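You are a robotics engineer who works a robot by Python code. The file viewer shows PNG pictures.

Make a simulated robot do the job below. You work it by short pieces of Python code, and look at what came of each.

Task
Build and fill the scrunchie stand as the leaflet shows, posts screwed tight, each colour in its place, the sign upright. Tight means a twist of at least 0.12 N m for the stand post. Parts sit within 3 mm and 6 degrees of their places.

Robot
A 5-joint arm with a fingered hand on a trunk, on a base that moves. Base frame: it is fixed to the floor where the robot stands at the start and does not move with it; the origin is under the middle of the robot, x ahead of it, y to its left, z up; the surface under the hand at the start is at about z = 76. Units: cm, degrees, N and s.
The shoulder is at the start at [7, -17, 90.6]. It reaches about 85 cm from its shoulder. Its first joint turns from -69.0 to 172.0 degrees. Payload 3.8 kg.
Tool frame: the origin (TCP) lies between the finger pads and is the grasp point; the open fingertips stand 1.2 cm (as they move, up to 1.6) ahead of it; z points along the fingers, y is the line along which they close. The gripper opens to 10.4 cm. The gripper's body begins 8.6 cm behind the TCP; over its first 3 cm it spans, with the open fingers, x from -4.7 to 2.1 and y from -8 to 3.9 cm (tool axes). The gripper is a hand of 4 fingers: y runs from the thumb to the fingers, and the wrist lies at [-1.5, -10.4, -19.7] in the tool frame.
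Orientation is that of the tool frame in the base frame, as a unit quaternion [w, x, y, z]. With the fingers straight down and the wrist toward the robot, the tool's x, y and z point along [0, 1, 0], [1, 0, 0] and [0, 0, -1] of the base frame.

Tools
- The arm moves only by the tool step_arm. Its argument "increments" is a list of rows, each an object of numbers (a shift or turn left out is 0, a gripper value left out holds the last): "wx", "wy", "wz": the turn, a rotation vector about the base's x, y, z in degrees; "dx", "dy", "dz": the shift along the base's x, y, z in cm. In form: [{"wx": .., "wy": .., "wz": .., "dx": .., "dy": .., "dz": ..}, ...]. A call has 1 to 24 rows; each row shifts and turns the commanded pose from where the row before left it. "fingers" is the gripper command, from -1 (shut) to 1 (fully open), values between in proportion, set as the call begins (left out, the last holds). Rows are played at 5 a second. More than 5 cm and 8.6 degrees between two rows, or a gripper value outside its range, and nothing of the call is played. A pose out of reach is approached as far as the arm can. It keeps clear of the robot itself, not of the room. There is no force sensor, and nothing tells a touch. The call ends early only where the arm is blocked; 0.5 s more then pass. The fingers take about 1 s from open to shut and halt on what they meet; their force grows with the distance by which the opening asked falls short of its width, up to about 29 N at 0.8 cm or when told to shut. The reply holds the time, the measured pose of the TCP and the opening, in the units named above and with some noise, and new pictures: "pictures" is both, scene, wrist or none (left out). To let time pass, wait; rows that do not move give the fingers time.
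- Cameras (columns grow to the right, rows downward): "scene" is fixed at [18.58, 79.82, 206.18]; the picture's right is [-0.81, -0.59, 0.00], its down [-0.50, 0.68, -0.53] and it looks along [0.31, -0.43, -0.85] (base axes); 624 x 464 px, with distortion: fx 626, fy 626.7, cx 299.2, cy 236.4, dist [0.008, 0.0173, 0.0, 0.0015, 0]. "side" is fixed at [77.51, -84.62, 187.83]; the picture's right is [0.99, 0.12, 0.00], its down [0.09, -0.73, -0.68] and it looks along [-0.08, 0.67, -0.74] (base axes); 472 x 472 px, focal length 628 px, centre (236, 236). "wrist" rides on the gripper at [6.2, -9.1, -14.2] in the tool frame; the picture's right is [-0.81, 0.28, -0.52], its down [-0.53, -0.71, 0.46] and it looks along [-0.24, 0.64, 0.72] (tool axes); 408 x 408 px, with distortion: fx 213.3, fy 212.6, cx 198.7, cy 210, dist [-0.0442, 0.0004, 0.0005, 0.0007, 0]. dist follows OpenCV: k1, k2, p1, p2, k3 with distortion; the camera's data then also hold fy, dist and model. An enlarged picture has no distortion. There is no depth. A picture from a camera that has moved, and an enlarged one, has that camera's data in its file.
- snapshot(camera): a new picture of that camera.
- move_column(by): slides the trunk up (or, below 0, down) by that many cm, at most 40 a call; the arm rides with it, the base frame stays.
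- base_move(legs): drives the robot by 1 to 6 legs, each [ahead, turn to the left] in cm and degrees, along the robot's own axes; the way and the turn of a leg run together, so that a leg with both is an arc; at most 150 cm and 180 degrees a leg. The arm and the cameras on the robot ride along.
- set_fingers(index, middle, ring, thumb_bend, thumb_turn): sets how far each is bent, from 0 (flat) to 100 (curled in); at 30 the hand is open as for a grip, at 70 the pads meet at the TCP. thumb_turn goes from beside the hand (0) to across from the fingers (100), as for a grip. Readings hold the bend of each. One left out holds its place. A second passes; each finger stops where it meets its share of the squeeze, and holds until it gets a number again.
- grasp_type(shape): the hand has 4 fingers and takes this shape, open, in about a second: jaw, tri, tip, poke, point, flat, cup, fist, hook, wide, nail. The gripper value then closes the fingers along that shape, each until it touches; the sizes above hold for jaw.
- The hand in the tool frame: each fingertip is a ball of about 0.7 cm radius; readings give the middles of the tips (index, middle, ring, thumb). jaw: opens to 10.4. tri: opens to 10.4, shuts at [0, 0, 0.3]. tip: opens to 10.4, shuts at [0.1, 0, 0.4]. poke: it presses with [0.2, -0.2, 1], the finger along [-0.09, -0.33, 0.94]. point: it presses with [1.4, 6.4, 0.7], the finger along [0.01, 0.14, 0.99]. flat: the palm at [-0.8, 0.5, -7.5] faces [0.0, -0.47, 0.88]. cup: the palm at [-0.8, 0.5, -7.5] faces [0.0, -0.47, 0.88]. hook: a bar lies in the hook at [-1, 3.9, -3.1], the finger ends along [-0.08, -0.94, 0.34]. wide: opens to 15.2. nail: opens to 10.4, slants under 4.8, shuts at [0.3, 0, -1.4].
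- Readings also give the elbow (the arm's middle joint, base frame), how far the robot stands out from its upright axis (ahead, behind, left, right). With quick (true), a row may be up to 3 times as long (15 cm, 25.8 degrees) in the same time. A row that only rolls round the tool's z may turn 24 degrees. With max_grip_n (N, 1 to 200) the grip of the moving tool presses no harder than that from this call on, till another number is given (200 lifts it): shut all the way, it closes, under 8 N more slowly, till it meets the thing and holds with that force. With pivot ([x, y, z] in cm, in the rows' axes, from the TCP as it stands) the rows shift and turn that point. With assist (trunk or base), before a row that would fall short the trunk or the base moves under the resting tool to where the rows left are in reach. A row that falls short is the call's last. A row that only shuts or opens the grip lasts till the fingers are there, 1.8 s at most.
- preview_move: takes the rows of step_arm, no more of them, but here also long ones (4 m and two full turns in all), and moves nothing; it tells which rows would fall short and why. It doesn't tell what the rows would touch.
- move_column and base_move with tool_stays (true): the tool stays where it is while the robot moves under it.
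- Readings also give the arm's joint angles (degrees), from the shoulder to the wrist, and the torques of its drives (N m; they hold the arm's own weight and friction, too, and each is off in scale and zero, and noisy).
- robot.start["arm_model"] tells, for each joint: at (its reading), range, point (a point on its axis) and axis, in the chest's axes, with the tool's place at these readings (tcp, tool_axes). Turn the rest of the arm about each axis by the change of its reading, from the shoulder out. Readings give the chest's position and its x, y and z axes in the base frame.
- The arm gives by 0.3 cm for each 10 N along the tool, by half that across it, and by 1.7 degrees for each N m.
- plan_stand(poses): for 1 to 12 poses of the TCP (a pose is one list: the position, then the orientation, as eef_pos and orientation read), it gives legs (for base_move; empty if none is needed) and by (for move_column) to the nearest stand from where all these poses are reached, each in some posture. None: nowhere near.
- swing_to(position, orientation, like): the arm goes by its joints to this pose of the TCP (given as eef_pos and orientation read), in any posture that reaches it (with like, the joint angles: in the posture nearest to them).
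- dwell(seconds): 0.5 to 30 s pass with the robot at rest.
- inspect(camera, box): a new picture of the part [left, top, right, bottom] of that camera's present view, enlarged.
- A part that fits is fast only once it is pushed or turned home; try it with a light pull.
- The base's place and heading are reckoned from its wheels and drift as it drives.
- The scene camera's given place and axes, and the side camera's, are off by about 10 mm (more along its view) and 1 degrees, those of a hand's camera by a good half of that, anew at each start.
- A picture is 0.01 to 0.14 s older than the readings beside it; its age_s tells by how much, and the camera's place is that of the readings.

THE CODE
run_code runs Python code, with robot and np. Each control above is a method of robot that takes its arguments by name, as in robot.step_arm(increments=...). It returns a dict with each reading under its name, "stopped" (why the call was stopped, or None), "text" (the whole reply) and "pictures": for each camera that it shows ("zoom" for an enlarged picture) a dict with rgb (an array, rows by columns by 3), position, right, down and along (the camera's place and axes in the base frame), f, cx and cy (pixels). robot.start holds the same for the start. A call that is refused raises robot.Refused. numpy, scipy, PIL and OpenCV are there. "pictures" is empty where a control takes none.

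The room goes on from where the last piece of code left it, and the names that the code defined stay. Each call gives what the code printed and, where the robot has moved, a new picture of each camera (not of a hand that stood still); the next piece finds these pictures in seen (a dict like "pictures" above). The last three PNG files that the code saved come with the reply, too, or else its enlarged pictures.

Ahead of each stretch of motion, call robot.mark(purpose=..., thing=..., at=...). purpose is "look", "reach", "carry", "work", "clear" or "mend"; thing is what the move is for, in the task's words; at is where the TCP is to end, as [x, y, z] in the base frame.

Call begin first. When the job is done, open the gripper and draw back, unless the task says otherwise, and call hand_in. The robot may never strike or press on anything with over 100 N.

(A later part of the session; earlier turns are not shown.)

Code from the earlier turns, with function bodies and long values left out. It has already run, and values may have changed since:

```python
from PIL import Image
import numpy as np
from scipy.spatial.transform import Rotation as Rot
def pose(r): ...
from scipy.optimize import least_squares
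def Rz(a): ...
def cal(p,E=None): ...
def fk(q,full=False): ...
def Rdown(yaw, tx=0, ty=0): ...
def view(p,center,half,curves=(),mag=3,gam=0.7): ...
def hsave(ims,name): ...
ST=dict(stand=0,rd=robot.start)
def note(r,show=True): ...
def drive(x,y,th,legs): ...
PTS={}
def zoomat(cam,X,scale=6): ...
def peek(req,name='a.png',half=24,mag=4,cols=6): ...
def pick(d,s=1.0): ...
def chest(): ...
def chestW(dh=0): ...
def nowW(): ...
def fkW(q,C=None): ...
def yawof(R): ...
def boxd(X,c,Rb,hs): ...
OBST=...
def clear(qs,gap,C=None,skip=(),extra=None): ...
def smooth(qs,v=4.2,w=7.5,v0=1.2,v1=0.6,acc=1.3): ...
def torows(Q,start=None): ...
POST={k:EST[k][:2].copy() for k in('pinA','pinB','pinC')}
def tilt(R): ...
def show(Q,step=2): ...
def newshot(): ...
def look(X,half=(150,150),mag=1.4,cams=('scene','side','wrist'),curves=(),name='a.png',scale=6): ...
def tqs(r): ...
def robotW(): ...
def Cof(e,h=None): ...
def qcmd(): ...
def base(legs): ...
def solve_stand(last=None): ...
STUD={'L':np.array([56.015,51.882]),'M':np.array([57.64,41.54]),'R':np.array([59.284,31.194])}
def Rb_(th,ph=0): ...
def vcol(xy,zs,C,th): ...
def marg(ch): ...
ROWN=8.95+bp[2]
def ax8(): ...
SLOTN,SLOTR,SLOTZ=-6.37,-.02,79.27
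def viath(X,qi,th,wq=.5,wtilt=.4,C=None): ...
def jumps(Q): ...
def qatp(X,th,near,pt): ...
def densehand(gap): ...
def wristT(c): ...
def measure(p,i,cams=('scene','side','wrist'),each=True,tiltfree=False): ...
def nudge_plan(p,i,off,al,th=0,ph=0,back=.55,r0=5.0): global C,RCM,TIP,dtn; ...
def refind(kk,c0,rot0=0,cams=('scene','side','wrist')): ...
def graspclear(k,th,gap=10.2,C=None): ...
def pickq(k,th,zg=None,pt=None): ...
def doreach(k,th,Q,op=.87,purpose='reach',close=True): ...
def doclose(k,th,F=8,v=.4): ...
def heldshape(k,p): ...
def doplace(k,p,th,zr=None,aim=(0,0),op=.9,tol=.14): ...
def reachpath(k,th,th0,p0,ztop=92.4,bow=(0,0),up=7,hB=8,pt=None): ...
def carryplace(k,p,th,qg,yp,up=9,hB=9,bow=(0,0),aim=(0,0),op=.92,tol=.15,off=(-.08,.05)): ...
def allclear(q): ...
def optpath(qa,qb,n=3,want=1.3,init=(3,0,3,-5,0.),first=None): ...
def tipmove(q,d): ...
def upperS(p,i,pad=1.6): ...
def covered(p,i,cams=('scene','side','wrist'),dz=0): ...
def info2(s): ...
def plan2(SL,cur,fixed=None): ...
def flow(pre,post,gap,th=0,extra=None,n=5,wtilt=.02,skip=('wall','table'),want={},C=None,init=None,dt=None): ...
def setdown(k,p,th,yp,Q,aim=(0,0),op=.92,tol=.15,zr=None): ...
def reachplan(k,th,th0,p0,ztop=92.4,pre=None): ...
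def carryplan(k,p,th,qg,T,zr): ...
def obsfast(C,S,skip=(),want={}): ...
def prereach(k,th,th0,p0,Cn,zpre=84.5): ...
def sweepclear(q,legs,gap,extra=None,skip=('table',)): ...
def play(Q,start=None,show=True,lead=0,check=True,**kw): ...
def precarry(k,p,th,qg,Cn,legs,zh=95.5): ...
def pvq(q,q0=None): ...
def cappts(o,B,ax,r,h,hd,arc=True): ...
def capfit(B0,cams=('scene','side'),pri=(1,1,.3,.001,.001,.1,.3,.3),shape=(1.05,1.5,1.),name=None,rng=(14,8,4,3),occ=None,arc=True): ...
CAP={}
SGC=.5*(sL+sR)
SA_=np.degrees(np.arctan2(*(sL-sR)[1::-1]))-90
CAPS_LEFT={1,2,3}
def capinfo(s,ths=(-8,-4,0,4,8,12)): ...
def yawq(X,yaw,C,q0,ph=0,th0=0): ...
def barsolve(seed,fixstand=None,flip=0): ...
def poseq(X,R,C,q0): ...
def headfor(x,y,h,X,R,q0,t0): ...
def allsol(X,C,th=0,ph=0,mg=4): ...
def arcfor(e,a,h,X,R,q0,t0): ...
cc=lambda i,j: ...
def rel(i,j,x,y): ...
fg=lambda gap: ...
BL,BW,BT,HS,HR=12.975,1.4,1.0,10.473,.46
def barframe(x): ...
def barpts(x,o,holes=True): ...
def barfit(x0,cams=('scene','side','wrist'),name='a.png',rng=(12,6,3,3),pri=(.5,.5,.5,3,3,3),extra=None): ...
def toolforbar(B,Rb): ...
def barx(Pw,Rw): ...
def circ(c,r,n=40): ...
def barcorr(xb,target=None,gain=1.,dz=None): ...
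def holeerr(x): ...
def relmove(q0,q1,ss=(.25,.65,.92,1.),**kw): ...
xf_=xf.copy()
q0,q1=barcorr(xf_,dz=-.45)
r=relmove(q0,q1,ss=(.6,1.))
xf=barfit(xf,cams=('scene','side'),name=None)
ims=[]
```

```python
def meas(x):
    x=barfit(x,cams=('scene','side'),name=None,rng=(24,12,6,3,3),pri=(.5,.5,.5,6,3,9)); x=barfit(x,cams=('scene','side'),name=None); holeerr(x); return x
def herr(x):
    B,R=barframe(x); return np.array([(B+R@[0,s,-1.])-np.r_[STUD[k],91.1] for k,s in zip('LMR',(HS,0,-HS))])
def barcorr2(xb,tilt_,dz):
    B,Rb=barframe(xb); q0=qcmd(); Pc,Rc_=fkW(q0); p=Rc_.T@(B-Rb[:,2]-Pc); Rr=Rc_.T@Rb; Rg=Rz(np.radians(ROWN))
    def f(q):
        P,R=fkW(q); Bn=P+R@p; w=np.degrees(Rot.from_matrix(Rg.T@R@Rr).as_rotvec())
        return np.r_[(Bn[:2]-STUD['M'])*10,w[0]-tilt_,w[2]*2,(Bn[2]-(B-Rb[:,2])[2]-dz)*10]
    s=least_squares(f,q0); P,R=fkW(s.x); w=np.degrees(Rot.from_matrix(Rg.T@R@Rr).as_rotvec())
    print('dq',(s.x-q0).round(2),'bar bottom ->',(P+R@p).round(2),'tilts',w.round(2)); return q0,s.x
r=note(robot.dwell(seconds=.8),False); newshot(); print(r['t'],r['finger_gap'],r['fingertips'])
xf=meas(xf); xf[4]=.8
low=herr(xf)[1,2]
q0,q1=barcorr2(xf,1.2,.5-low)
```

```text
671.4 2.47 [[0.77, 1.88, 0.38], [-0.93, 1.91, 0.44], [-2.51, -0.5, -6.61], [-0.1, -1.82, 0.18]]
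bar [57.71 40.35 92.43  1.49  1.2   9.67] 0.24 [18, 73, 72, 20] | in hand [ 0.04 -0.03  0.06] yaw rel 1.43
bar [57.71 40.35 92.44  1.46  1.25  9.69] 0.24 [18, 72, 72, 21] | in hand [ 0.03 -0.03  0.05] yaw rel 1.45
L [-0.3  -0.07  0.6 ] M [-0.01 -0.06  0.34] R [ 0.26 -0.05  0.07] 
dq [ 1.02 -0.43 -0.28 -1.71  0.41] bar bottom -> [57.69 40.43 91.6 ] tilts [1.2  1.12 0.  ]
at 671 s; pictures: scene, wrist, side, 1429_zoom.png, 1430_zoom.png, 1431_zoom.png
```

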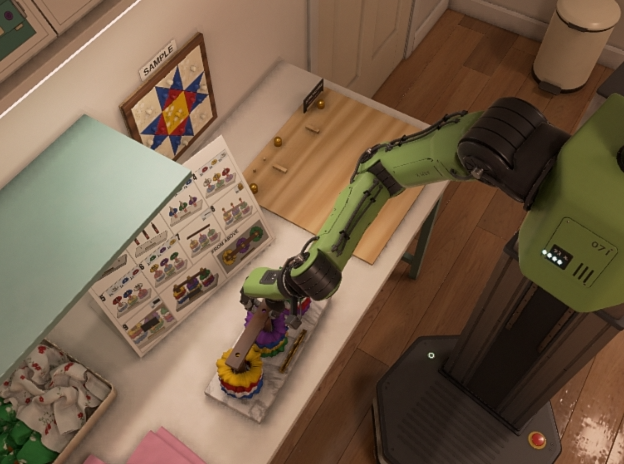

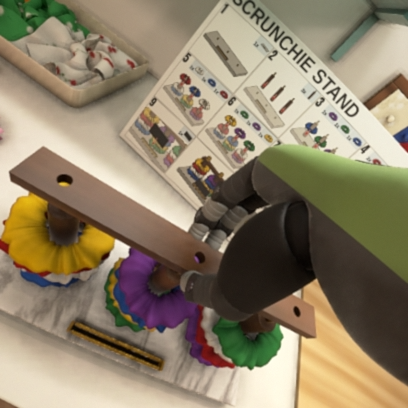

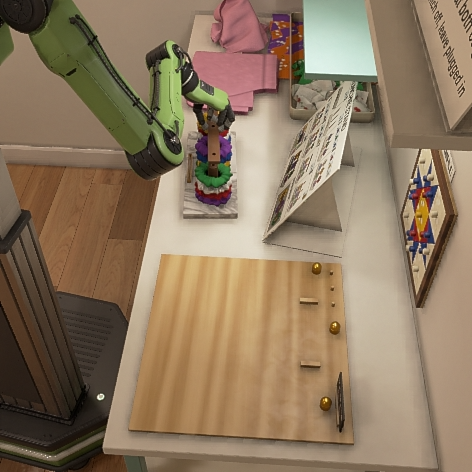

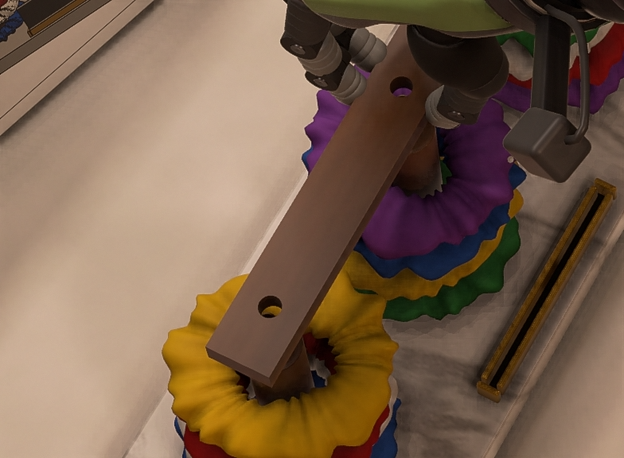

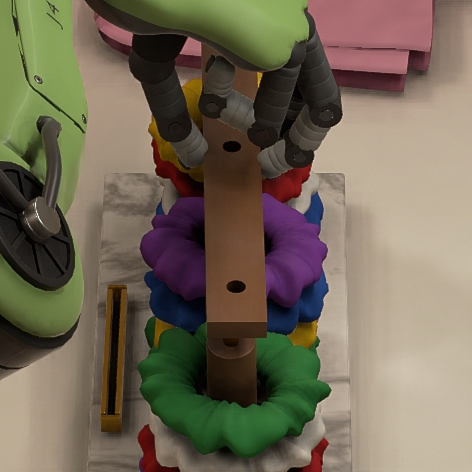

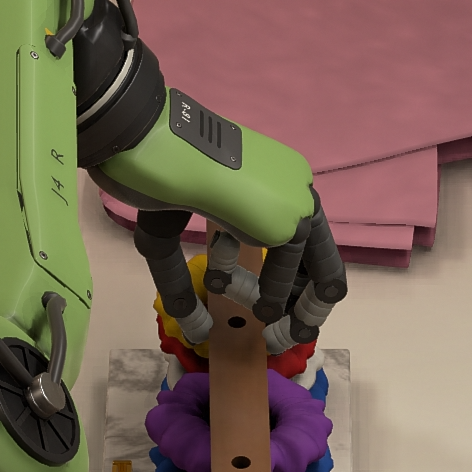

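```python
def lower(by):
    c0=ST['cmd']; r=robot.move_column(by=float(by)); ST['col']+=by; note(r,False); ST['cmd']=(c0[0]+[0,0,by],c0[1]); newshot()
    print('t',r['t'],r['stopped'],'gap',r['finger_gap'],'tq',tqs(r),'err',(pose(r)[0]-ST['cmd'][0]).round(2),'chest',r['chest position'][2],r['fingertips']); return r
robot.mark(purpose='carry',thing='bar',at=[59.0,39.2,91.5])
r=relmove(q0,q1,ss=(.45,.85,1.)); print(r['fingertips'])
xf=meas(np.r_[STUD['M'],92.6,1.2,1.1,ROWN]); E_=herr(xf); bad=np.linalg.norm(E_[:,:2],axis=1).max(); print(bad)
if bad<.14:
    r=lower(-1.1); x0=xf.copy(); x0[2]-=1.1; xf=meas(x0)
look(np.r_[STUD['M'],91],half=(300,230),mag=1.1,cams=('scene','side'),scale=4)
```

```text
t 672.3 gap 2.47 q [ -11.7   37.   119.1 -100.    86.7] tq [ 4.28  8.22  4.43 -0.05  0.06] err [-0.04 -0.08  0.09] [ 0.18 -0.29 -0.24] world [57.66 40.34 92.43] yaw 6.6
[[0.77, 1.88, 0.38], [-0.93, 1.91, 0.44], [-2.51, -0.5, -6.61], [-0.1, -1.82, 0.18]]
bar [57.68 40.41 92.57  1.22  1.79  8.08] 0.25 [18, 72, 73, 19] | in hand [ 0.08  0.02 -0.14] yaw rel 1.45
bar [57.68 40.41 92.57  1.23  1.8   8.08] 0.24 [18, 73, 73, 19] | in hand [ 0.08  0.02 -0.14] yaw rel 1.46
L [-0.04  0.01  0.7 ] M [-0.05  0.    0.47] R [-0.07  0.01  0.25] 
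0.06623166291805468
t 673.0 None gap 2.47 tq [3.22 7.73 4.25 0.06 0.06] err [ 0.18 -0.17  0.1 ] chest 134.96 [[0.77, 1.88, 0.38], [-0.93, 1.91, 0.44], [-2.51, -0.5, -6.61], [-0.1, -1.82, 0.18]]
bar [57.78 40.42 91.43  1.19  2.46  8.07] 0.24 [19, 74, 73, 19] | in hand [ 0.19 -0.09 -0.08] yaw rel 1.44
bar [57.78 40.42 91.43  1.17  2.42  8.06] 0.25 [19, 73, 73, 19] | in hand [ 0.18 -0.09 -0.08] yaw rel 1.44
L [ 0.05  0.   -0.46] M [ 0.04 -0.   -0.67] R [ 0.02  0.   -0.88]
at 673 s; pictures: scene, wrist, side, a.png
```

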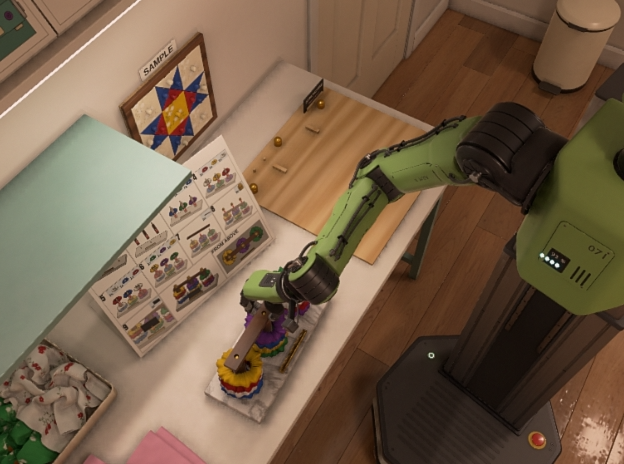

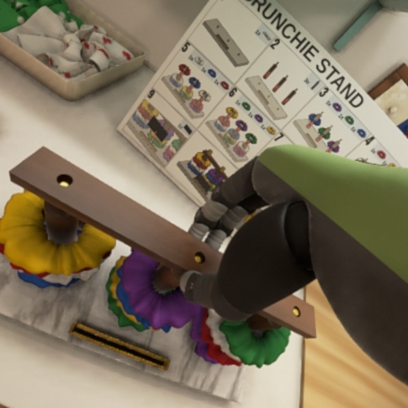

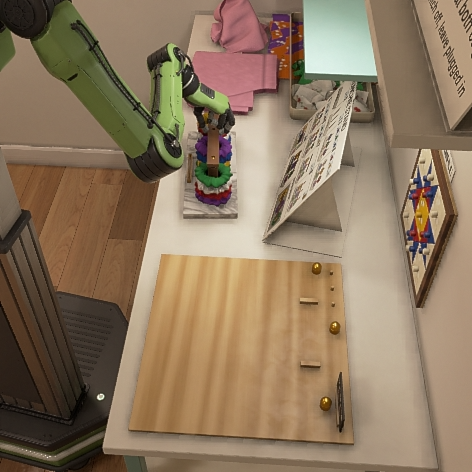

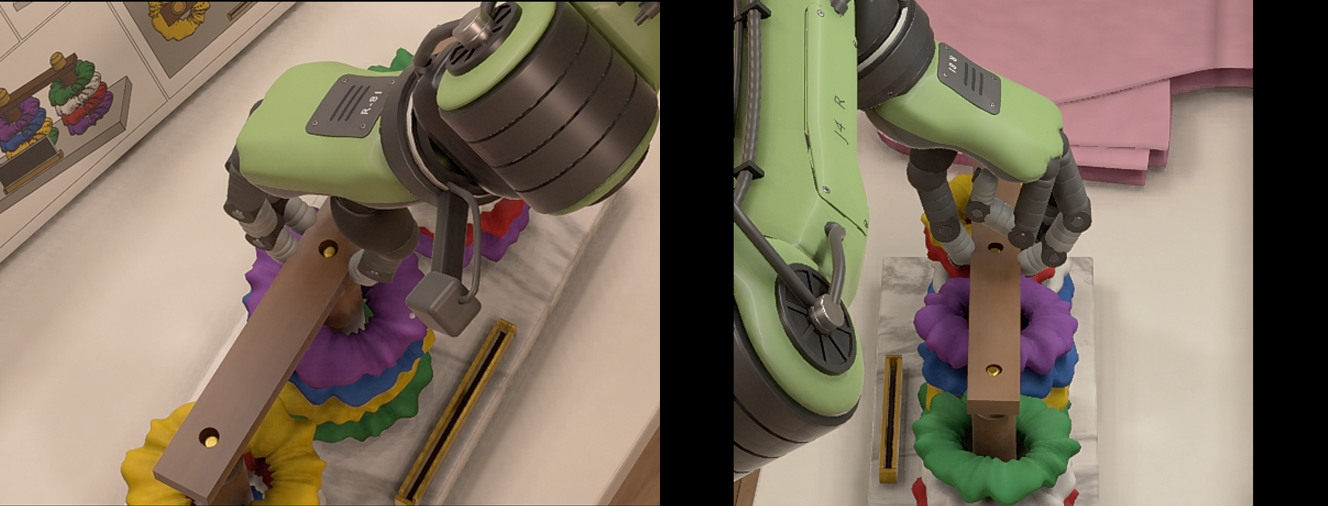

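```python
robot.mark(purpose='carry',thing='bar',at=[59.0,39.2,89.6])
r=lower(-1.7); x0=xf.copy(); x0[2]-=1.68; x0[3:5]=0.3,1; xf=meas(x0)
look(np.r_[STUD['M'],90],half=(300,230),mag=1.1,cams=('scene','side'),scale=4)
```

```text
t 673.9 None gap 2.47 tq [3.9  8.09 4.17 0.24 0.09] err [ 0.07 -0.11  0.19] chest 133.25 [[0.77, 1.88, 0.38], [-0.93, 1.91, 0.44], [-2.51, -0.5, -6.61], [-0.1, -1.82, 0.18]]
bar [57.71 40.45 89.78  0.03  1.65  7.94] 0.24 [19, 73, 66, 15] | in hand [ 0.15 -0.05 -0.05] yaw rel 1.31
bar [57.71 40.45 89.78  0.03  1.83  7.94] 0.24 [18, 73, 67, 15] | in hand [ 0.15 -0.05 -0.05] yaw rel 1.32
L [ 0.01  0.02 -2.31] M [-0.01  0.02 -2.32] R [-0.05  0.02 -2.32]
at 674 s; pictures: scene, wrist, side, a.png
```

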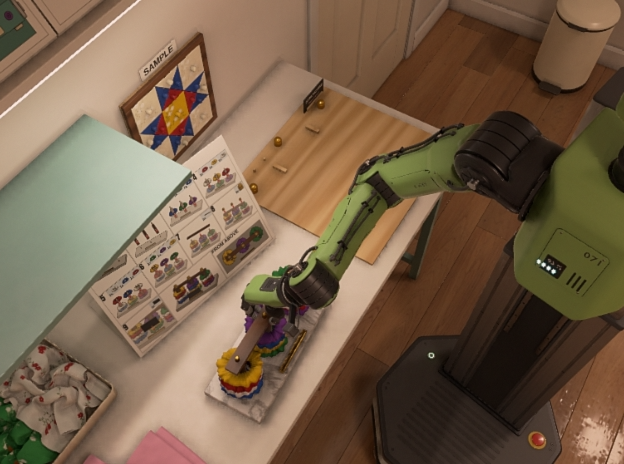

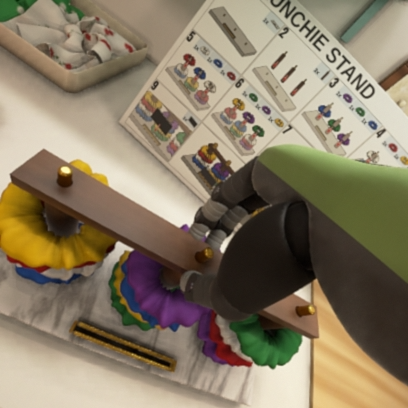

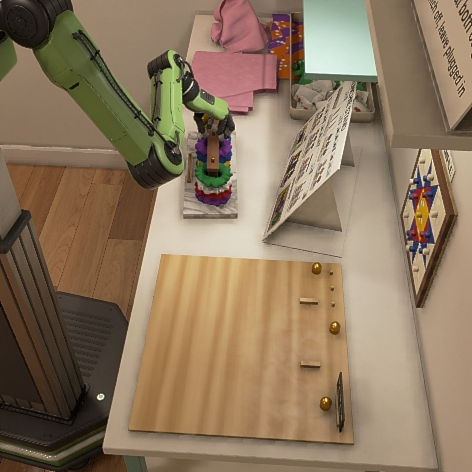

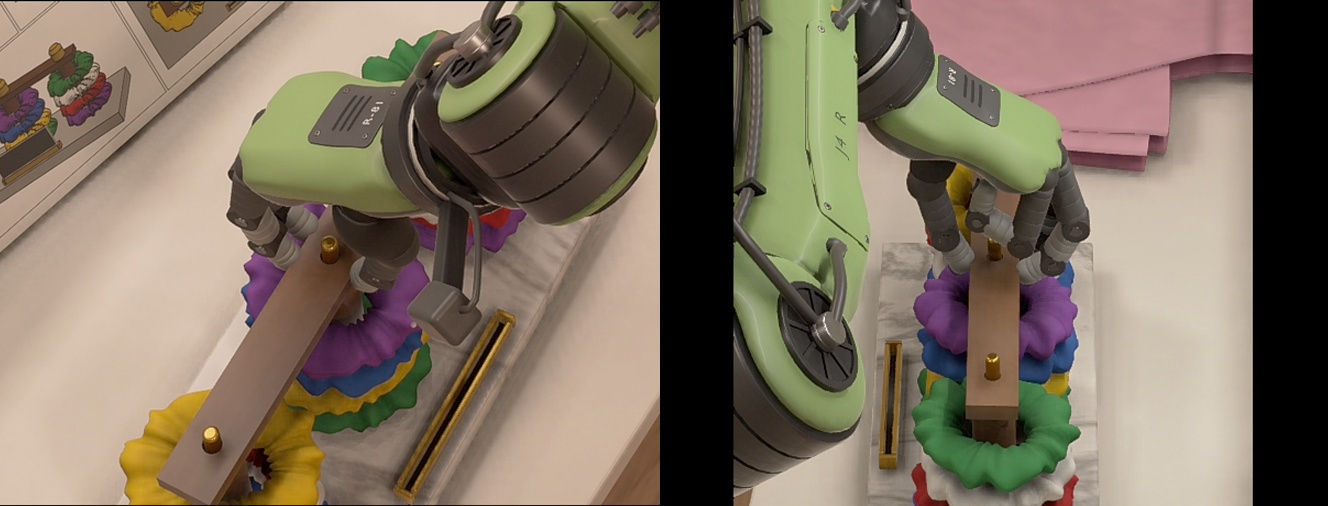

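```python
OBST['bar']=lambda X:boxd(X,np.r_[STUD['M'],89.27],Rz(np.radians(ROWN)),[1.4,12.98,.5])
print(POST,CAP,CAPS_LEFT)
E2=robotW(); print(E2)
DH3=densehand(3.2)
def capinfo2(e,h,ths=(-8,-4,0,4,8,12)):
    C=Cof(e,h); pk={}; pl={}
    for th in ths:
        for i in CAPS_LEFT:
            ST['cap']=i
            for ch in vcol(CAP[i][:2],[78.2,82.],C,th):
                if ch[0][1][2]<16: continue
                X=np.r_[CAP[i][:2],78.2]+DH3[:,:3]@(Rz(np.radians(ch[0][0]))@Rb_(th)).T; d=min((OBST[n](X)-DH3[:,3]).min() for n in('sign','pegs','caps')); d2=min([9]+[v[0] for v in clear([c_[1] for c_ in ch],3.2,C,skip=('sign','pegs','caps','board','bar','table')).values()])
                pk[i,th]=(round(ch[0][0]),round(float(d),1),round(min(d2,9),1),round(marg(ch)),int(ch[0][1][2]))
        for p in 'LMR':
            for ch in vcol(STUD[p],[90.8,94.],C,th):
                q=ch[0][1]
                if q[1]>-min(18,12+(q[0]-30)*.3)+1.5 and q[2]>18 and q[3]<-30: pl[p,th]=(round(ch[0][0]),round(marg(ch)),int(q[2]))
    ST['cap']=None; return pk,pl
for a,t in((-10,-33),(-11,-33),(-13,-35)):
    e=drive(*E2,[[a,t]]); pk,pl=capinfo2(e,118.6); print(np.round(e,1)); print(' ',sorted(pk.items())); print(' ',sorted(pl.items()))
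```

```text
{'pinA': array([89.293,  9.707]), 'pinB': array([89.588,  5.243]), 'pinC': array([90.036,  0.74 ]), 'M': array([57.689, 40.431]), 'R': array([59.178, 30.062]), 'L': array([56.219, 50.796])} {1: array([85.871, 10.17 , 76.959,  0.   ,  0.   ,  1.086,  1.324,  1.195]), 2: array([90.272, -5.723, 76.952, -0.   ,  0.   ,  1.087,  1.389,  1.074]), 3: array([ 88.822, -23.506,  76.958,   0.   ,   0.   ,   1.086,   1.463,
         0.923])} {1, 2, 3}
(np.float64(13.299073543941923), np.float64(9.462306315662255), np.float64(82.51283621599566))
[ 9.3  0.5 49.5]
  [((1, -8), (-1, 0.1, 2.3, 33, 66)), ((1, -4), (-8, 0.2, 2.3, 32, 66)), ((1, 0), (-14, 0.0, 1.8, 31, 66)), ((1, 4), (-20, -0.1, 1.5, 31, 67)), ((1, 8), (-25, -0.1, 1.4, 31, 69)), ((1, 12), (-29, -0.1, 1.4, 31, 71)), ((2, -8), (-32, 4.0, 9, 32, 47)), ((2, -4), (-40, 3.9, 9, 31, 47)), ((2, 0), (-47, 3.6, 9, 29, 48)), ((2, 4), (-53, 3.4, 9, 28, 49)), ((2, 8), (-59, 3.2, 9, 27, 51)), ((2, 12), (-63, 3.1, 9, 27, 53)), ((3, -8), (-62, -1.2, 9, 18, 19)), ((3, -4), (-69, -0.8, 9, 17, 19)), ((3, 0), (-77, -0.1, 9, 17, 19)), ((3, 4), (-85, 0.4, 9, 18, 20)), ((3, 8), (-91, 0.7, 9, 20, 21)), ((3, 12), (-97, 0.7, 9, 22, 23))]
  [(('L', -8), (80, 10, 73)), (('L', -4), (75, 11, 72)), (('L', 0), (69, 11, 72)), (('L', 4), (63, 12, 73)), (('L', 8), (57, 12, 74)), (('L', 12), (51, 12, 76)), (('M', -8), (70, 14, 98)), (('M', -4), (64, 13, 97)), (('M', 0), (58, 13, 97)), (('M', 4), (52, 13, 98)), (('M', 8), (46, 14, 99)), (('M', 12), (41, 14, 100)), (('R', -8), (55, 4, 116)), (('R', 12), (25, 5, 118))]
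[ 8.9 -0.4 49.5]
  [((1, -8), (1, 0.1, 2.5, 35, 64)), ((1, -4), (-6, 0.3, 2.5, 34, 64)), ((1, 0), (-12, 0.1, 2.1, 33, 64)), ((1, 4), (-18, -0.0, 1.8, 33, 65)), ((1, 8), (-23, -0.1, 1.6, 33, 67)), ((1, 12), (-27, -0.1, 1.6, 33, 69)), ((2, -8), (-29, 4.1, 9, 34, 47)), ((2, -4), (-37, 3.9, 9, 33, 46)), ((2, 0), (-44, 3.8, 9, 31, 47)), ((2, 4), (-50, 3.5, 9, 30, 48)), ((2, 8), (-55, 3.4, 9, 29, 50)), ((2, 12), (-60, 3.2, 9, 29, 53)), ((3, -8), (-60, -1.1, 9, 19, 21)), ((3, -4), (-67, -0.9, 9, 18, 20)), ((3, 0), (-75, -0.2, 9, 19, 20)), ((3, 4), (-82, 0.3, 9, 19, 21)), ((3, 8), (-89, 0.6, 9, 21, 23)), ((3, 12), (-95, 0.8, 9, 23, 25))]
  [(('L', -8), (80, 10, 69)), (('L', -4), (74, 11, 69)), (('L', 0), (68, 11, 69)), (('L', 4), (63, 12, 69)), (('L', 8), (57, 12, 71)), (('L', 12), (51, 12, 72)), (('M', -8), (70, 15, 95)), (('M', -4), (65, 15, 95)), (('M', 0), (59, 14, 95)), (('M', 4), (52, 15, 95)), (('M', 8), (47, 15, 96)), (('M', 12), (41, 16, 97)), (('R', -8), (55, 5, 113)), (('R', -4), (49, 5, 113)), (('R', 0), (43, 4, 113)), (('R', 4), (37, 5, 114)), (('R', 8), (31, 5, 115)), (('R', 12), (25, 6, 116))]
[ 7.9 -2.1 47.5]
  [((1, -8), (8, -0.1, 3.2, 40, 58)), ((1, -4), (1, 0.0, 3.2, 39, 58)), ((1, 0), (-5, 0.2, 2.8, 39, 58)), ((1, 4), (-11, 0.2, 2.5, 38, 60)), ((1, 8), (-16, 0.0, 2.3, 38, 61)), ((1, 12), (-21, -0.0, 2.3, 38, 63)), ((2, -8), (-19, 4.5, 9, 40, 45)), ((2, -4), (-26, 4.3, 9, 39, 45)), ((2, 0), (-33, 4.1, 9, 37, 46)), ((2, 4), (-39, 4.0, 9, 36, 47)), ((2, 8), (-45, 3.8, 9, 36, 49)), ((2, 12), (-49, 3.6, 9, 35, 52)), ((3, -8), (-51, -1.0, 9, 25, 26)), ((3, -4), (-59, -1.2, 9, 24, 26)), ((3, 0), (-66, -0.7, 9, 24, 26)), ((3, 4), (-74, -0.0, 9, 26, 27)), ((3, 8), (-80, 0.2, 9, 28, 29)), ((3, 12), (-86, 0.4, 9, 30, 32))]
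  [(('L', -8), (80, 9, 59)), (('L', -4), (75, 9, 58)), (('L', 0), (69, 9, 58)), (('L', 4), (63, 10, 59)), (('L', 8), (57, 10, 60)), (('L', 12), (52, 10, 62)), (('M', -8), (72, 14, 88)), (('M', -4), (67, 15, 87)), (('M', 0), (61, 15, 87)), (('M', 4), (54, 16, 88)), (('M', 8), (49, 16, 89)), (('M', 12), (43, 16, 90)), (('R', -8), (58, 9, 107)), (('R', -4), (52, 8, 107)), (('R', 0), (46, 8, 107)), (('R', 4), (40, 8, 108)), (('R', 8), (34, 8, 109)), (('R', 12), (29, 9, 110))]
at 674 s; pictures: none, as the robot has not moved
```

```python
XS=np.r_[SGC[:2],81.4]; nrm,row=ax8(); SLOT=np.r_[STUD['M'],0]+nrm*SLOTN+row*-.02; XSP=np.r_[SLOT[:2],82.85]; print(SLOT)
for a,t in((-8,-33),(-9,-33),(-10,-33),(-11,-33),(-10,-30),(-10,-36)):
    e=drive(*E2,[[a,t]]); print(a,t,np.round(e,1))
    for h in (112,115,118.6):
        C=Cof(e,h); q,lean,res=yawq(XS,SA_-90,C,np.array([50,50,25,-70,80.]))
        print('    ',h,q.round(0).astype(int).tolist(),round(lean,1),round(res,2),clear([q],10.4,C,skip=('sign','caps','board','table')))
for h in (118.6,126):
  for x in (-20,-10,0,10):
    for y in (35,45,55,65):
        q,t,e=headfor(x,y,h,XSP,Rdown(ROWN-90,0,4),np.array([20,50,70,-85,90.]),60)
        if e<.05: print(h,x,y,'heading',round(t),q.round(0).astype(int).tolist())
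```

```text
[51.385 39.515  0.   ]
-8 -33 [10.1  2.3 49.5]
     112 [46, 60, 28, -85, 89] 4.9 0.0 {'wall': (5.6, 0, 18), 'pegs': (4.4, 0, 10)}
     115 [45, 58, 24, -80, 91] 6.0 0.0 {'wall': (5.9, 0, 18), 'pegs': (4.4, 0, 10)}
     118.6 [43, 56, 20, -73, 95] 8.4 0.0 {'pegs': (4.4, 0, 10)}
-9 -33 [ 9.7  1.4 49.5]
     112 [46, 59, 30, -86, 90] 6.1 0.0 {'wall': (6.0, 0, 18), 'pegs': (4.4, 0, 10)}
     115 [45, 58, 26, -80, 93] 7.2 0.0 {'pegs': (4.4, 0, 10)}
     118.6 [43, 56, 22, -74, 96] 9.5 0.0 {'pegs': (4.4, 0, 10)}
-10 -33 [ 9.3  0.5 49.5]
     112 [45, 59, 31, -86, 92] 7.4 0.0 {'pegs': (4.4, 0, 10)}
     115 [44, 57, 28, -81, 94] 8.4 0.0 {'pegs': (4.4, 0, 10)}
     118.6 [42, 55, 24, -74, 98] 10.7 0.0 {'pegs': (4.4, 0, 10)}
-11 -33 [ 8.9 -0.4 49.5]
     112 [45, 58, 33, -86, 93] 8.8 0.0 {'pegs': (4.4, 0, 10)}
     115 [43, 56, 29, -81, 96] 9.8 0.0 {'pegs': (4.4, 0, 10)}
     118.6 [41, 55, 26, -74, 100] 12.1 0.0 {'pegs': (4.4, 0, 10)}
-10 -30 [ 9.5  0.3 52.5]
     112 [47, 61, 25, -84, 89] 4.6 0.0 {'wall': (5.6, 0, 18), 'pegs': (4.4, 0, 10)}
     115 [46, 60, 21, -79, 92] 5.9 0.0 {'wall': (5.9, 0, 18), 'pegs': (4.4, 0, 10)}
     118.6 [44, 58, 17, -72, 96] 8.4 0.0 {'pegs': (4.4, 0, 10)}
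-10 -36 [ 9.1  0.6 46.5]
     112 [43, 56, 38, -86, 95] 11.1 0.0 {'pegs': (4.4, 0, 10)}
     115 [41, 55, 35, -82, 97] 12.1 0.0 {'pegs': (4.4, 0, 10)}
     118.6 [39, 53, 32, -75, 102] 14.5 0.0 {'pegs': (4.4, 0, 10)}
118.6 -20 55 heading 40 [27, 42, 74, -111, 100]
118.6 -20 65 heading 32 [29, 43, 69, -103, 92]
126 -20 35 heading 58 [27, 39, 59, -107, 117]
126 -20 45 heading 49 [23, 40, 65, -105, 111]
126 -20 55 heading 42 [23, 40, 65, -100, 104]
126 -20 65 heading 35 [25, 42, 60, -92, 97]
126 -10 65 heading 28 [11, 38, 88, -105, 101]
at 674 s; pictures: none, as the robot has not moved
```

```python
q0=qcmd(); C=chestW(); P0,R0_=fkW(q0); y0=yawof(R0_)
def upq(z,wy,qi):
    def f(q): P,R=fkW(q); w=np.degrees(Rot.from_matrix(R@R0_.T).as_rotvec()); return np.r_[(P-[P0[0],P0[1],z])*10,w[:2],w[2]*wy]
    return least_squares(f,qi).x
qs=[q0]
for z,wy in((P0[2]+1.2,1),(P0[2]+2.5,.6),(P0[2]+4.5,.3),(P0[2]+7.2,.2)): qs.append(upq(z,wy,qs[-1]))
print([(q.round(0).astype(int).tolist(),round(yawof(fkW(q)[1]),1),round(tilt(fkW(q)[1]),1)) for q in qs])
Q=smooth(qs,v=2.6,v0=.8); show(Q,1); print(clear(Q,4.3)); print(robot.preview_move(increments=torows(Q,ST['cmd']))['text'][:30])
LEG3=[[-10.6,-33]]; print(sweepclear(qs[-1],LEG3,4.3)); E3=drive(*robotW(),LEG3); print(E3); 
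H3=118.6; print(fkW(qs[-1],Cof(E3,H3))[0],clear([qs[-1]],4.3,Cof(E3,H3)), ST['h0']+ST['col'])
```

```text
[([-12, 37, 119, -100, 86], np.float64(6.9), np.float64(1.8)), ([-11, 37, 120, -102, 86], np.float64(6.7), np.float64(1.4)), ([-10, 38, 122, -105, 86], np.float64(6.0), np.float64(1.3)), ([-8, 38, 124, -111, 87], np.float64(2.5), np.float64(1.4)), ([-3, 38, 125, -120, 90], np.float64(-3.8), np.float64(1.5))]
5 [[57.7, 40.4, 90.7, 1.4], [57.7, 40.4, 92.7, 1.3], [57.7, 40.4, 94.6, 1.4], [57.7, 40.4, 95.9, 1.5], [57.7, 40.4, 96.7, 1.5]]
{'M': (1.8, 0, 10), 'stacks': (2.4, 0, 4), 'bar': (0.9, 0, 4)}
would fall short: row 4, 5 (ro
{'M': (5.2, 0, np.float64(0.0), 10), 'bar': (5.9, 0, np.float64(0.08), 10), 'R': (4.6, 0, np.float64(0.33), 10)}
(np.float64(9.04915056079577), np.float64(-0.08893519993694987), np.float64(49.51283621599566))
[63.137  1.723 82.027] {'table': (4.8, 0, 10), 'board': (4.0, 0, 10)} 133.29999999999998
at 674 s; pictures: scene, wrist, side
```

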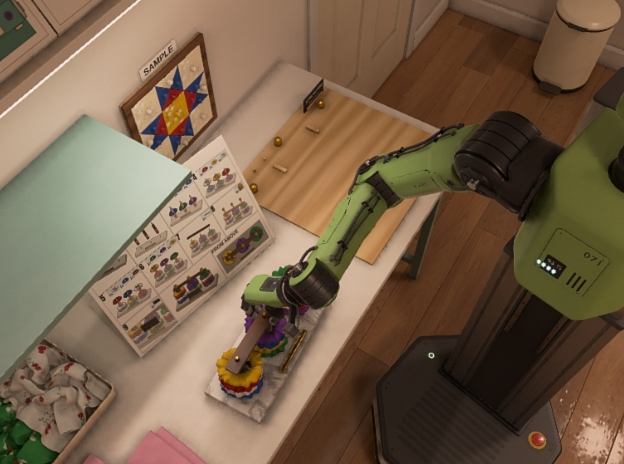

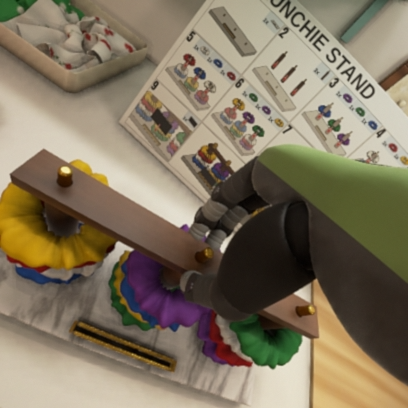

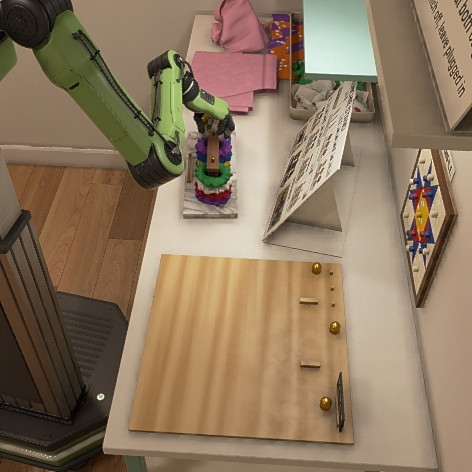

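```python
C3=Cof(E3,H3); ST['cap']=1
ch=vcol(CAP[1][:2],[78.2,82.],C3,-4)[0]; qc1=ch[1][1]; print(qc1.round(0),ch[0][0])
qa=viath([59.0,40.3,94.6],qs[2]+(qc1-qs[2])*.05+[0,0,0,-6,0],0,wq=.5,wtilt=.3); qb=viath([63.5,39.8,97.3],qs[2]+(qc1-qs[2])*.2+[0,0,0,-12,0],0,wq=.5,wtilt=.3)
qs2=qs[:3]+[qa,qb]
print([(q.round(0).astype(int).tolist(),round(yawof(fkW(q)[1]),1),round(tilt(fkW(q)[1]),1)) for q in qs2])
Q=smooth(qs2,v=3.,v0=.8); show(Q,1); print(clear(Q,4.3),jumps(Q)); print(robot.preview_move(increments=torows(Q,ST['cmd']))['text'][:30])
print(sweepclear(qb,LEG3,4.3)); print(fkW(qb,C3)[0],clear([qb],4.3,C3))
```

```text
[ 33.  34.  69. -82.  44.] -6.691122096540482
[([-12, 37, 119, -100, 86], np.float64(6.9), np.float64(1.8)), ([-11, 37, 120, -102, 86], np.float64(6.7), np.float64(1.4)), ([-10, 38, 122, -105, 86], np.float64(6.0), np.float64(1.3)), ([-8, 40, 123, -110, 84], np.float64(5.8), np.float64(3.2)), ([-7, 47, 121, -110, 77], np.float64(11.0), np.float64(12.0))]
6 [[57.7, 40.4, 90.8, 1.4], [58.1, 40.3, 93.0, 1.3], [59.6, 40.4, 95.1, 4.4], [61.4, 40.4, 96.3, 7.8], [62.8, 40.1, 96.9, 10.4], [63.5, 39.9, 97.2, 12.0]]
{'M': (1.8, 0, 10), 'stacks': (2.5, 0, 4), 'bar': (0.9, 0, 4)} (array([1.9, 2.6, 2.3, 5.2, 2.9]), np.float64(5.0))
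every row is in reach
fingerti
{'M': (5.3, 0, np.float64(0.0), 10)}
[67.762 -1.915 82.498] {'table': (4.8, 0, 10), 'board': (4.1, 0, 10)}
at 674 s; pictures: scene, wrist, side
```

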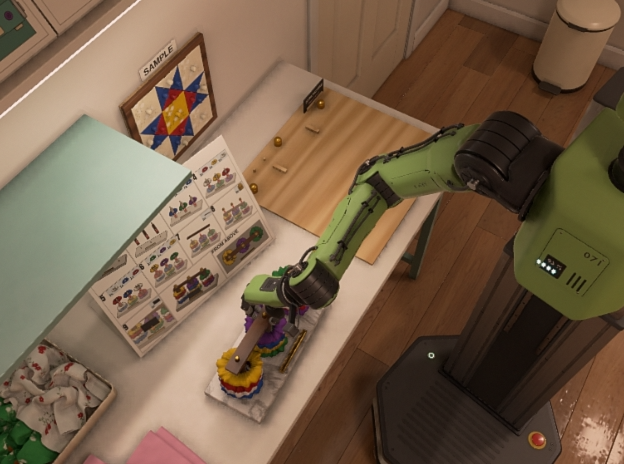

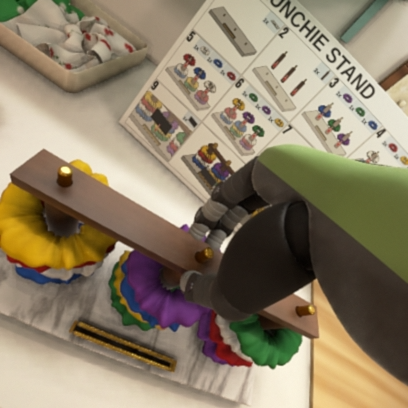

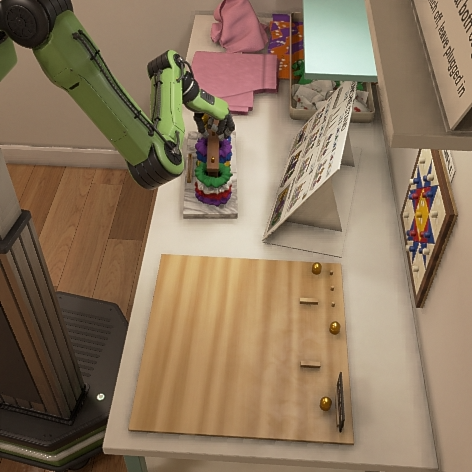

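```python
qb=Q[3].copy(); Q=smooth(qs[:3]+[qa,qb],v=3.,v0=.8); show(Q,1)
robot.mark(purpose='clear',thing='bar',at=[62.7,39.3,96.3])
r=play(Q,start=ST['cmd'],lead=3,fingers=fg(4.4)); newshot(); print(r['fingertips'])
xf=meas(np.r_[STUD['M'],89.77,0,0,ROWN])
look(np.r_[STUD['M'],88],half=(300,230),mag=1.1,cams=('scene','side'),scale=4)
```

```text
5 [[57.7, 40.4, 90.8, 1.4], [58.1, 40.3, 93.1, 1.3], [59.4, 40.4, 94.9, 3.9], [60.6, 40.5, 95.9, 6.2], [61.4, 40.4, 96.3, 7.8]]
t 676.7 gap 4.43 q [  -7.    44.1  122.9 -110.3   80.4] tq [5.08 9.37 3.71 0.04 0.05] err [ 0.08 -0.12 -0.02] [-0.14 -0.2  -0.32] world [61.49 40.29 96.28] yaw 8.7
[[0.9, 2.88, 0.46], [-0.85, 2.94, 0.4], [-2.47, -0.7, -5.67], [0.02, -3.0, 0.13]]
bar [57.68 40.45 89.76 -0.05  0.04  7.87] 0.24 [4, 56, 74, 41] | in hand [ 1.22 -4.47  5.98] yaw rel -0.81
bar [57.68 40.45 89.75 -0.06  0.11  7.88] 0.24 [4, 56, 76, 40] | in hand [ 1.22 -4.47  5.98] yaw rel -0.81
L [ 0.02  0.02 -2.36] M [-0.01  0.02 -2.35] R [-0.07  0.02 -2.34]
at 677 s; pictures: scene, wrist, side, a.png
```

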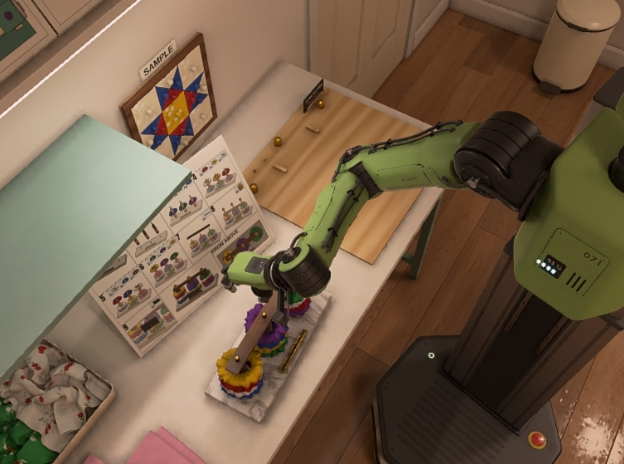

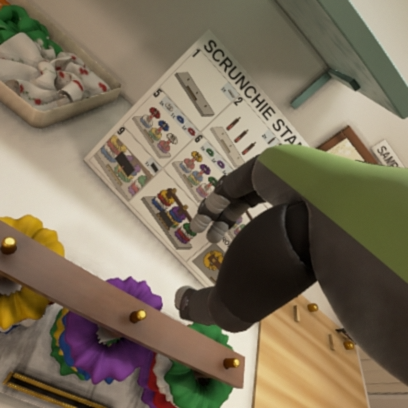

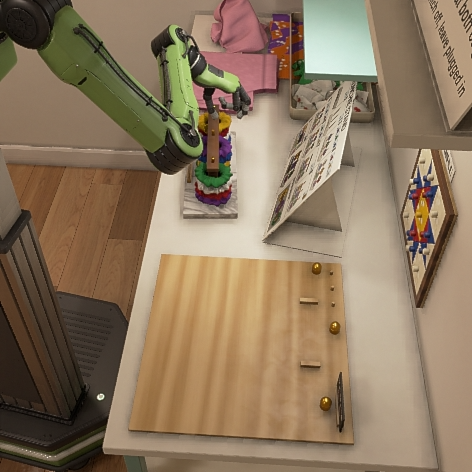

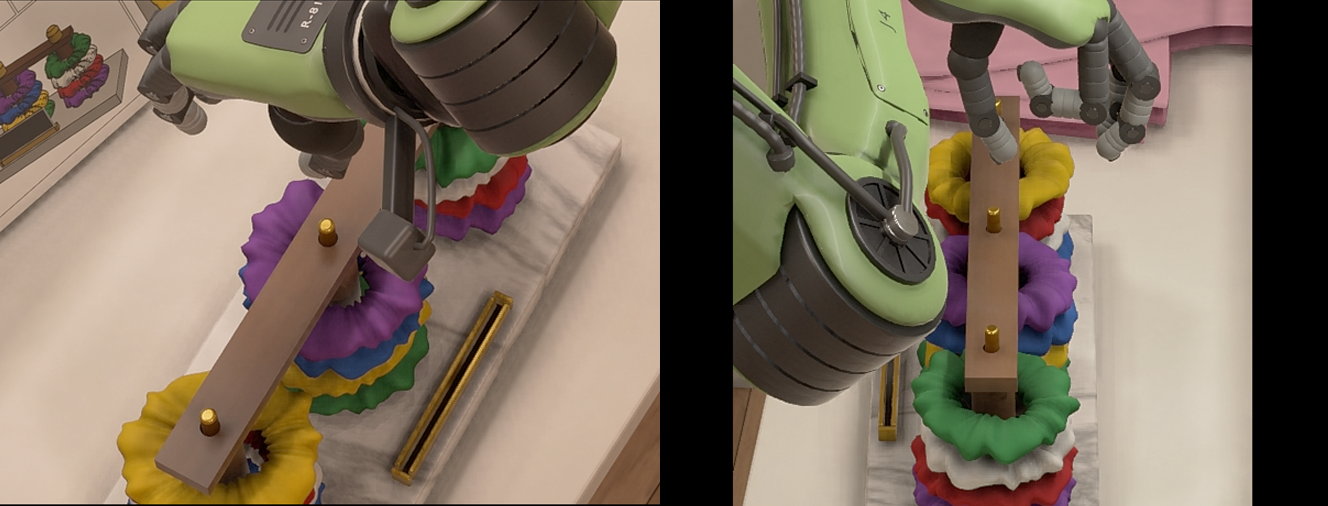

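```python
print(sweepclear(qb,LEG3,4.4), fkW(qb,C3)[0], clear([qb],4.4,C3))
robot.mark(purpose='reach',thing='brass cap',at=[67.5,-1.3,81.8])
r=base([[-10.6,-33.3]])
r=lower(-14.5)
print(robotW(),nowW()[0],ST['h0']+ST['col'])
PTS['capT1']=np.r_[CAP[1][:2],79.4]
print(peek(dict(wrist=['brdFL','brdNL','signL','signR','brdFR'],scene=['Hs1','Hs2','Hs3','Hs4'],side=['Hs1','Hs2','Hs3','Hs4']),half=32,mag=3,cols=7))
```

```text
{'M': (3.8, 0, np.float64(0.0), 10), 'bar': (5.2, 0, np.float64(0.0), 10), 'R': (4.4, 0, np.float64(0.25), 10)} [66.253 -0.338 81.602] {'table': (4.1, 0, 10), 'board': (3.3, 0, 10)}
t 678.9 None [9.74, -0.13, 48.6] [9.46, 0.1, 133.3]
t 681.1 None gap 4.43 tq [4.06 8.83 3.04 0.04 0.13] err [ 0.05 -0.13  0.04] chest 119.08 [[0.9, 2.88, 0.46], [-0.85, 2.94, 0.4], [-2.47, -0.7, -5.67], [0.02, -3.0, 0.13]]
(np.float64(8.908177192607985), np.float64(0.05736855766287827), np.float64(49.63594760164821)) [66.076 -0.339 81.91 ] 118.79999999999998
['wr:brdFL', 'wr:brdNL', 'wr:signL', 'wr:signR', 'wr:brdFR', 'sc:Hs1', 'sc:Hs2', 'sc:Hs3', 'sc:Hs4', 'si:Hs1', 'si:Hs2', 'si:Hs3', 'si:Hs4']
at 681 s; pictures: scene, wrist, side, a.png
```

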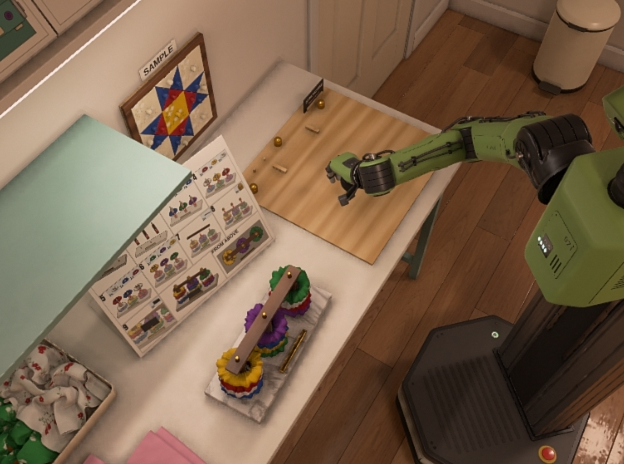

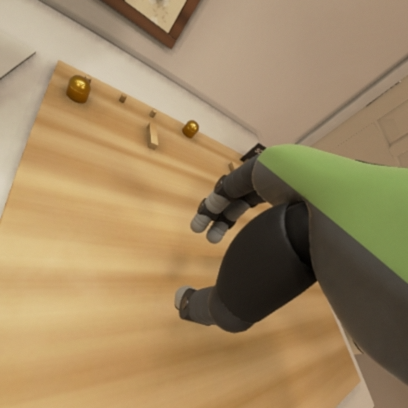

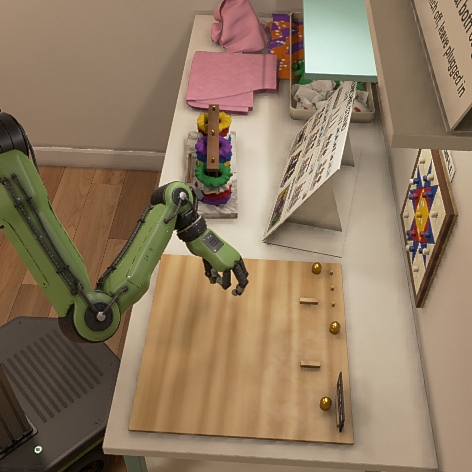

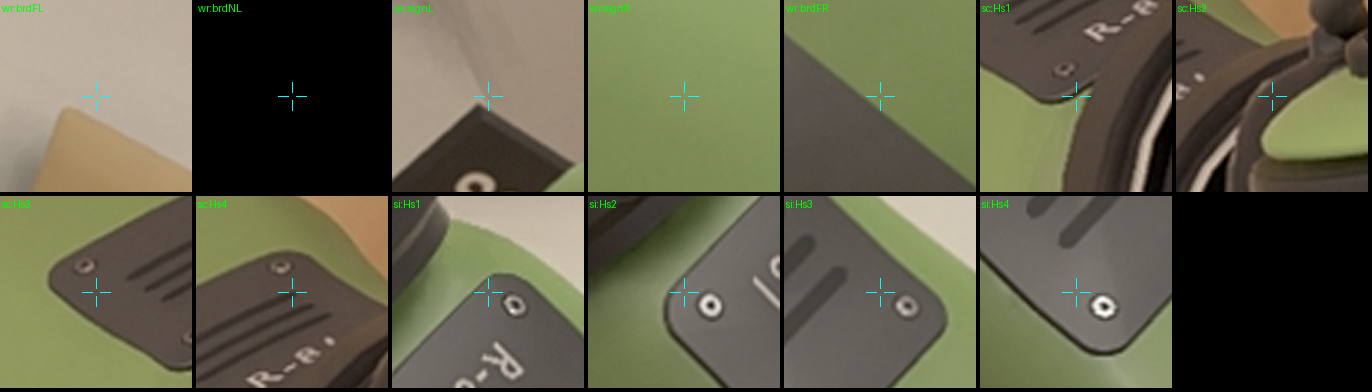

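```python
pick({'wr:brdFL':rel(0,0,65,104)+(2.5,),'wr:signL':rel(2,0,480,106)+(2,),'sc:Hs1':rel(5,0,1064,69),'sc:Hs3':rel(0,1,85,265),'sc:Hs4':rel(1,1,281,266),
 'si:Hs1':rel(2,1,514,305),'si:Hs2':rel(3,1,710,305),'si:Hs3':rel(4,1,906,305),'si:Hs4':rel(5,1,1103,306)},.8)
solve_stand(); solve_stand(); print(robotW(),nowW()[0])
for i in (1,2,3): x=capfit(CAP[i][:3],pri=(1,1,.3,.001,.001,.001,.001,.001),shape=(1.087,1.39,1.06),name='c%d.png'%i,rng=(8,4,3))
print(peek(dict(wrist=['brdFL','signL']),half=32,mag=3,cols=7))
p=cal(zoomat('wrist',np.r_[CAP[1][:2],78],4)); p2=cal(zoomat('wrist',np.r_[CAP[2][:2],78],4))
hsave([view(q_,np.r_[CAP[i][:2],78],(70,70),[[u] for u in cappts(q_['position'],CAP[i][:3],np.array([0,0,1.]),1.087,1.39,1.06)[0]],3) for q_,i in((p,1),(p2,2))],'b.png')
```

```text
stand 11 [-0.55  0.78] 1.09 change [ 0.33 -0.22] resid max 0.3 Hs3 shot [ 0.   -0.    0.06]
stand 11 [-0.55  0.78] 1.09 change [ 0. -0.] resid max 0.3 Hs3 shot [ 0.   -0.    0.06]
(np.float64(9.237651621507673), np.float64(-0.1492588493162939), np.float64(49.620987127241385)) [66.406 -0.561 81.91 ]
cap [85.871 10.175 76.965] lean [0. 0.] r,h,dome [1.09 1.39 1.06] 0.01 [28, 38]
cap [90.272 -5.723 76.96 ] lean [-0. -0.] r,h,dome [1.09 1.39 1.06] 0.24 [38, 38]
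cap [ 88.823 -23.502  76.96 ] lean [0. 0.] r,h,dome [1.09 1.39 1.06] 0.21 [38, 38]
['wr:brdFL', 'wr:signL']
at 681 s; pictures: c3.png, a.png, b.png
```

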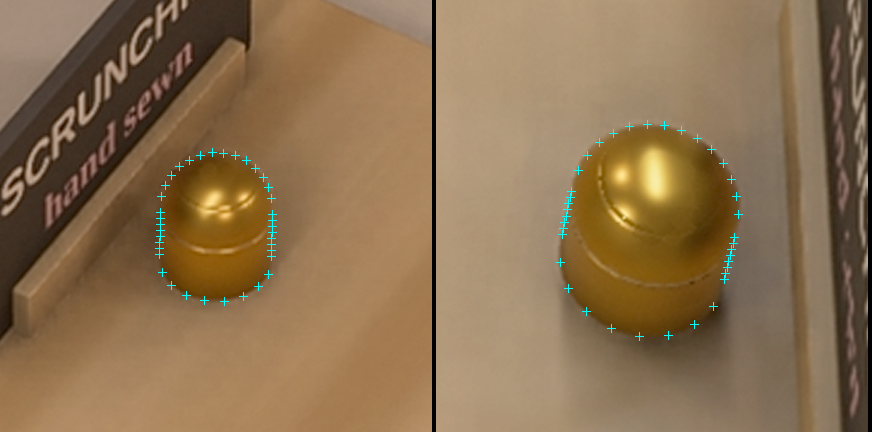

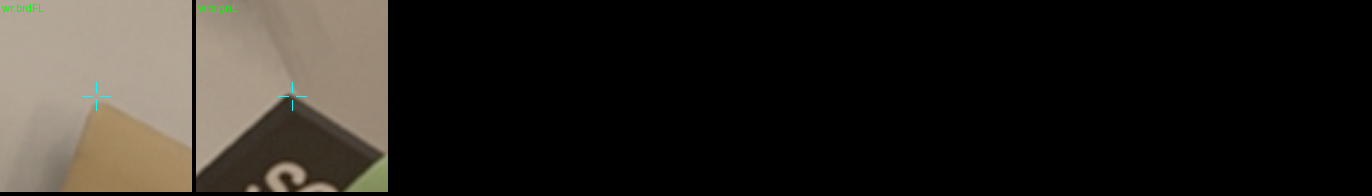

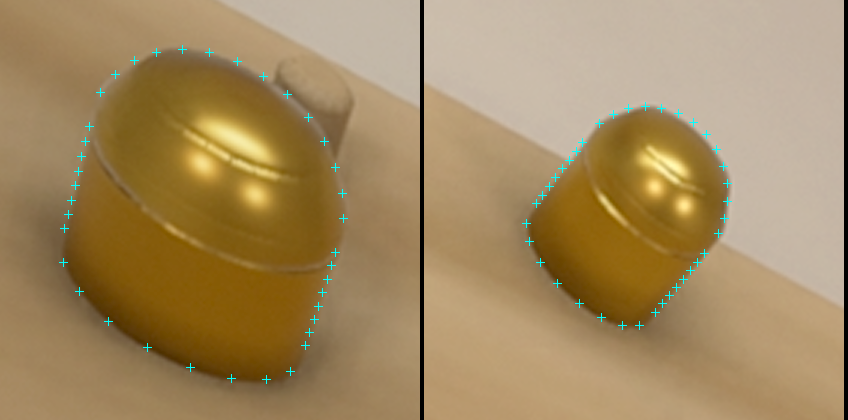

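```python
def capq(i,th,zs,yoff=.1,dxy=(0,0),near=None):
    C=chestW(); out=[]; q=near if near is not None else vcol(CAP[i][:2],[78.2,82.],C,th)[0][0][1]
    for z in zs:
        q=qatp(np.r_[CAP[i][:2]+dxy,z],th,q,np.array([0,yoff,0])); out.append(q)
    return out
ST['cap']=1; TH=-4
col=capq(1,TH,(83,81.5,80.3,79.2,78.27)); print([(q.round(0).astype(int).tolist(),round(yawof(fkW(q)[1]),1)) for q in col])
def fine(q,gap,names=('sign','pegs','caps','board')):
    P,R=fkW(q); D=densehand(gap); X=P+D[:,:3]@R.T; return {n:round(float((OBST[n](X)-D[:,3]).min()),2) for n in names}
print(fine(col[-1],3.0),clear(col,3.0,skip=('board','table','pegs')))
q0=qcmd()
ws=[q0]+[viath(X,q0+(col[0]-q0)*s,TH,wq=.5,wtilt=.3) for X,s in(([72,2.2,83.6],.3),([79.5,6.2,84.8],.66),([84.3,9.2,84.4],.92))]+col[1:3]
Q=smooth(ws,v=3.8,v1=.6); show(Q,1); print(jumps(Q),clear(Q,3.6)); print(robot.preview_move(increments=torows(Q,ST['cmd']))['text'][:30])
print([(round(c[0][0]),c[0][1].round(0).tolist()) for c in vcol(STUD['L'],[90.8,94.],chestW(),TH)])
```

```text
[([33, 34, 71, -84, 44], np.float64(-9.6)), ([32, 34, 69, -81, 44], np.float64(-8.8)), ([32, 33, 68, -79, 44], np.float64(-8.1)), ([31, 33, 67, -77, 44], np.float64(-7.4)), ([31, 33, 66, -75, 43], np.float64(-6.7))]
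{'sign': 25.06, 'pegs': 0.44, 'caps': 11.85, 'board': 0.24} {'leaflet': (2.5, 4, 18), 'leafsup': (3.0, 4, 18)}
10 [[67.8, 0.2, 82.3, 8.2], [70.2, 1.3, 83.1, 8.4], [73.2, 2.8, 83.8, 8.2], [76.2, 4.4, 84.4, 7.4], [79.3, 6.1, 84.7, 6.3], [82.2, 7.8, 85.1, 5.2], [84.3, 9.2, 84.4, 4.6], [85.3, 9.8, 82.5, 4.4], [85.8, 10.2, 81.2, 3.9], [85.8, 10.2, 80.3, 4.0]]
(array([6.4, 1.7, 8.5, 5.2, 5.8]), np.float64(5.6)) {'table': (3.0, 9, 0), 'board': (2.3, 9, 0), 'leaflet': (2.9, 9, 16), 'pegs': (1.5, 9, 0), 'leafsup': (4.1, 9, 18)}
every row is in reach
fingerti
[(75, [49.0, -12.0, 71.0, -84.0, -20.0])]
at 681 s; pictures: scene, wrist, side
```

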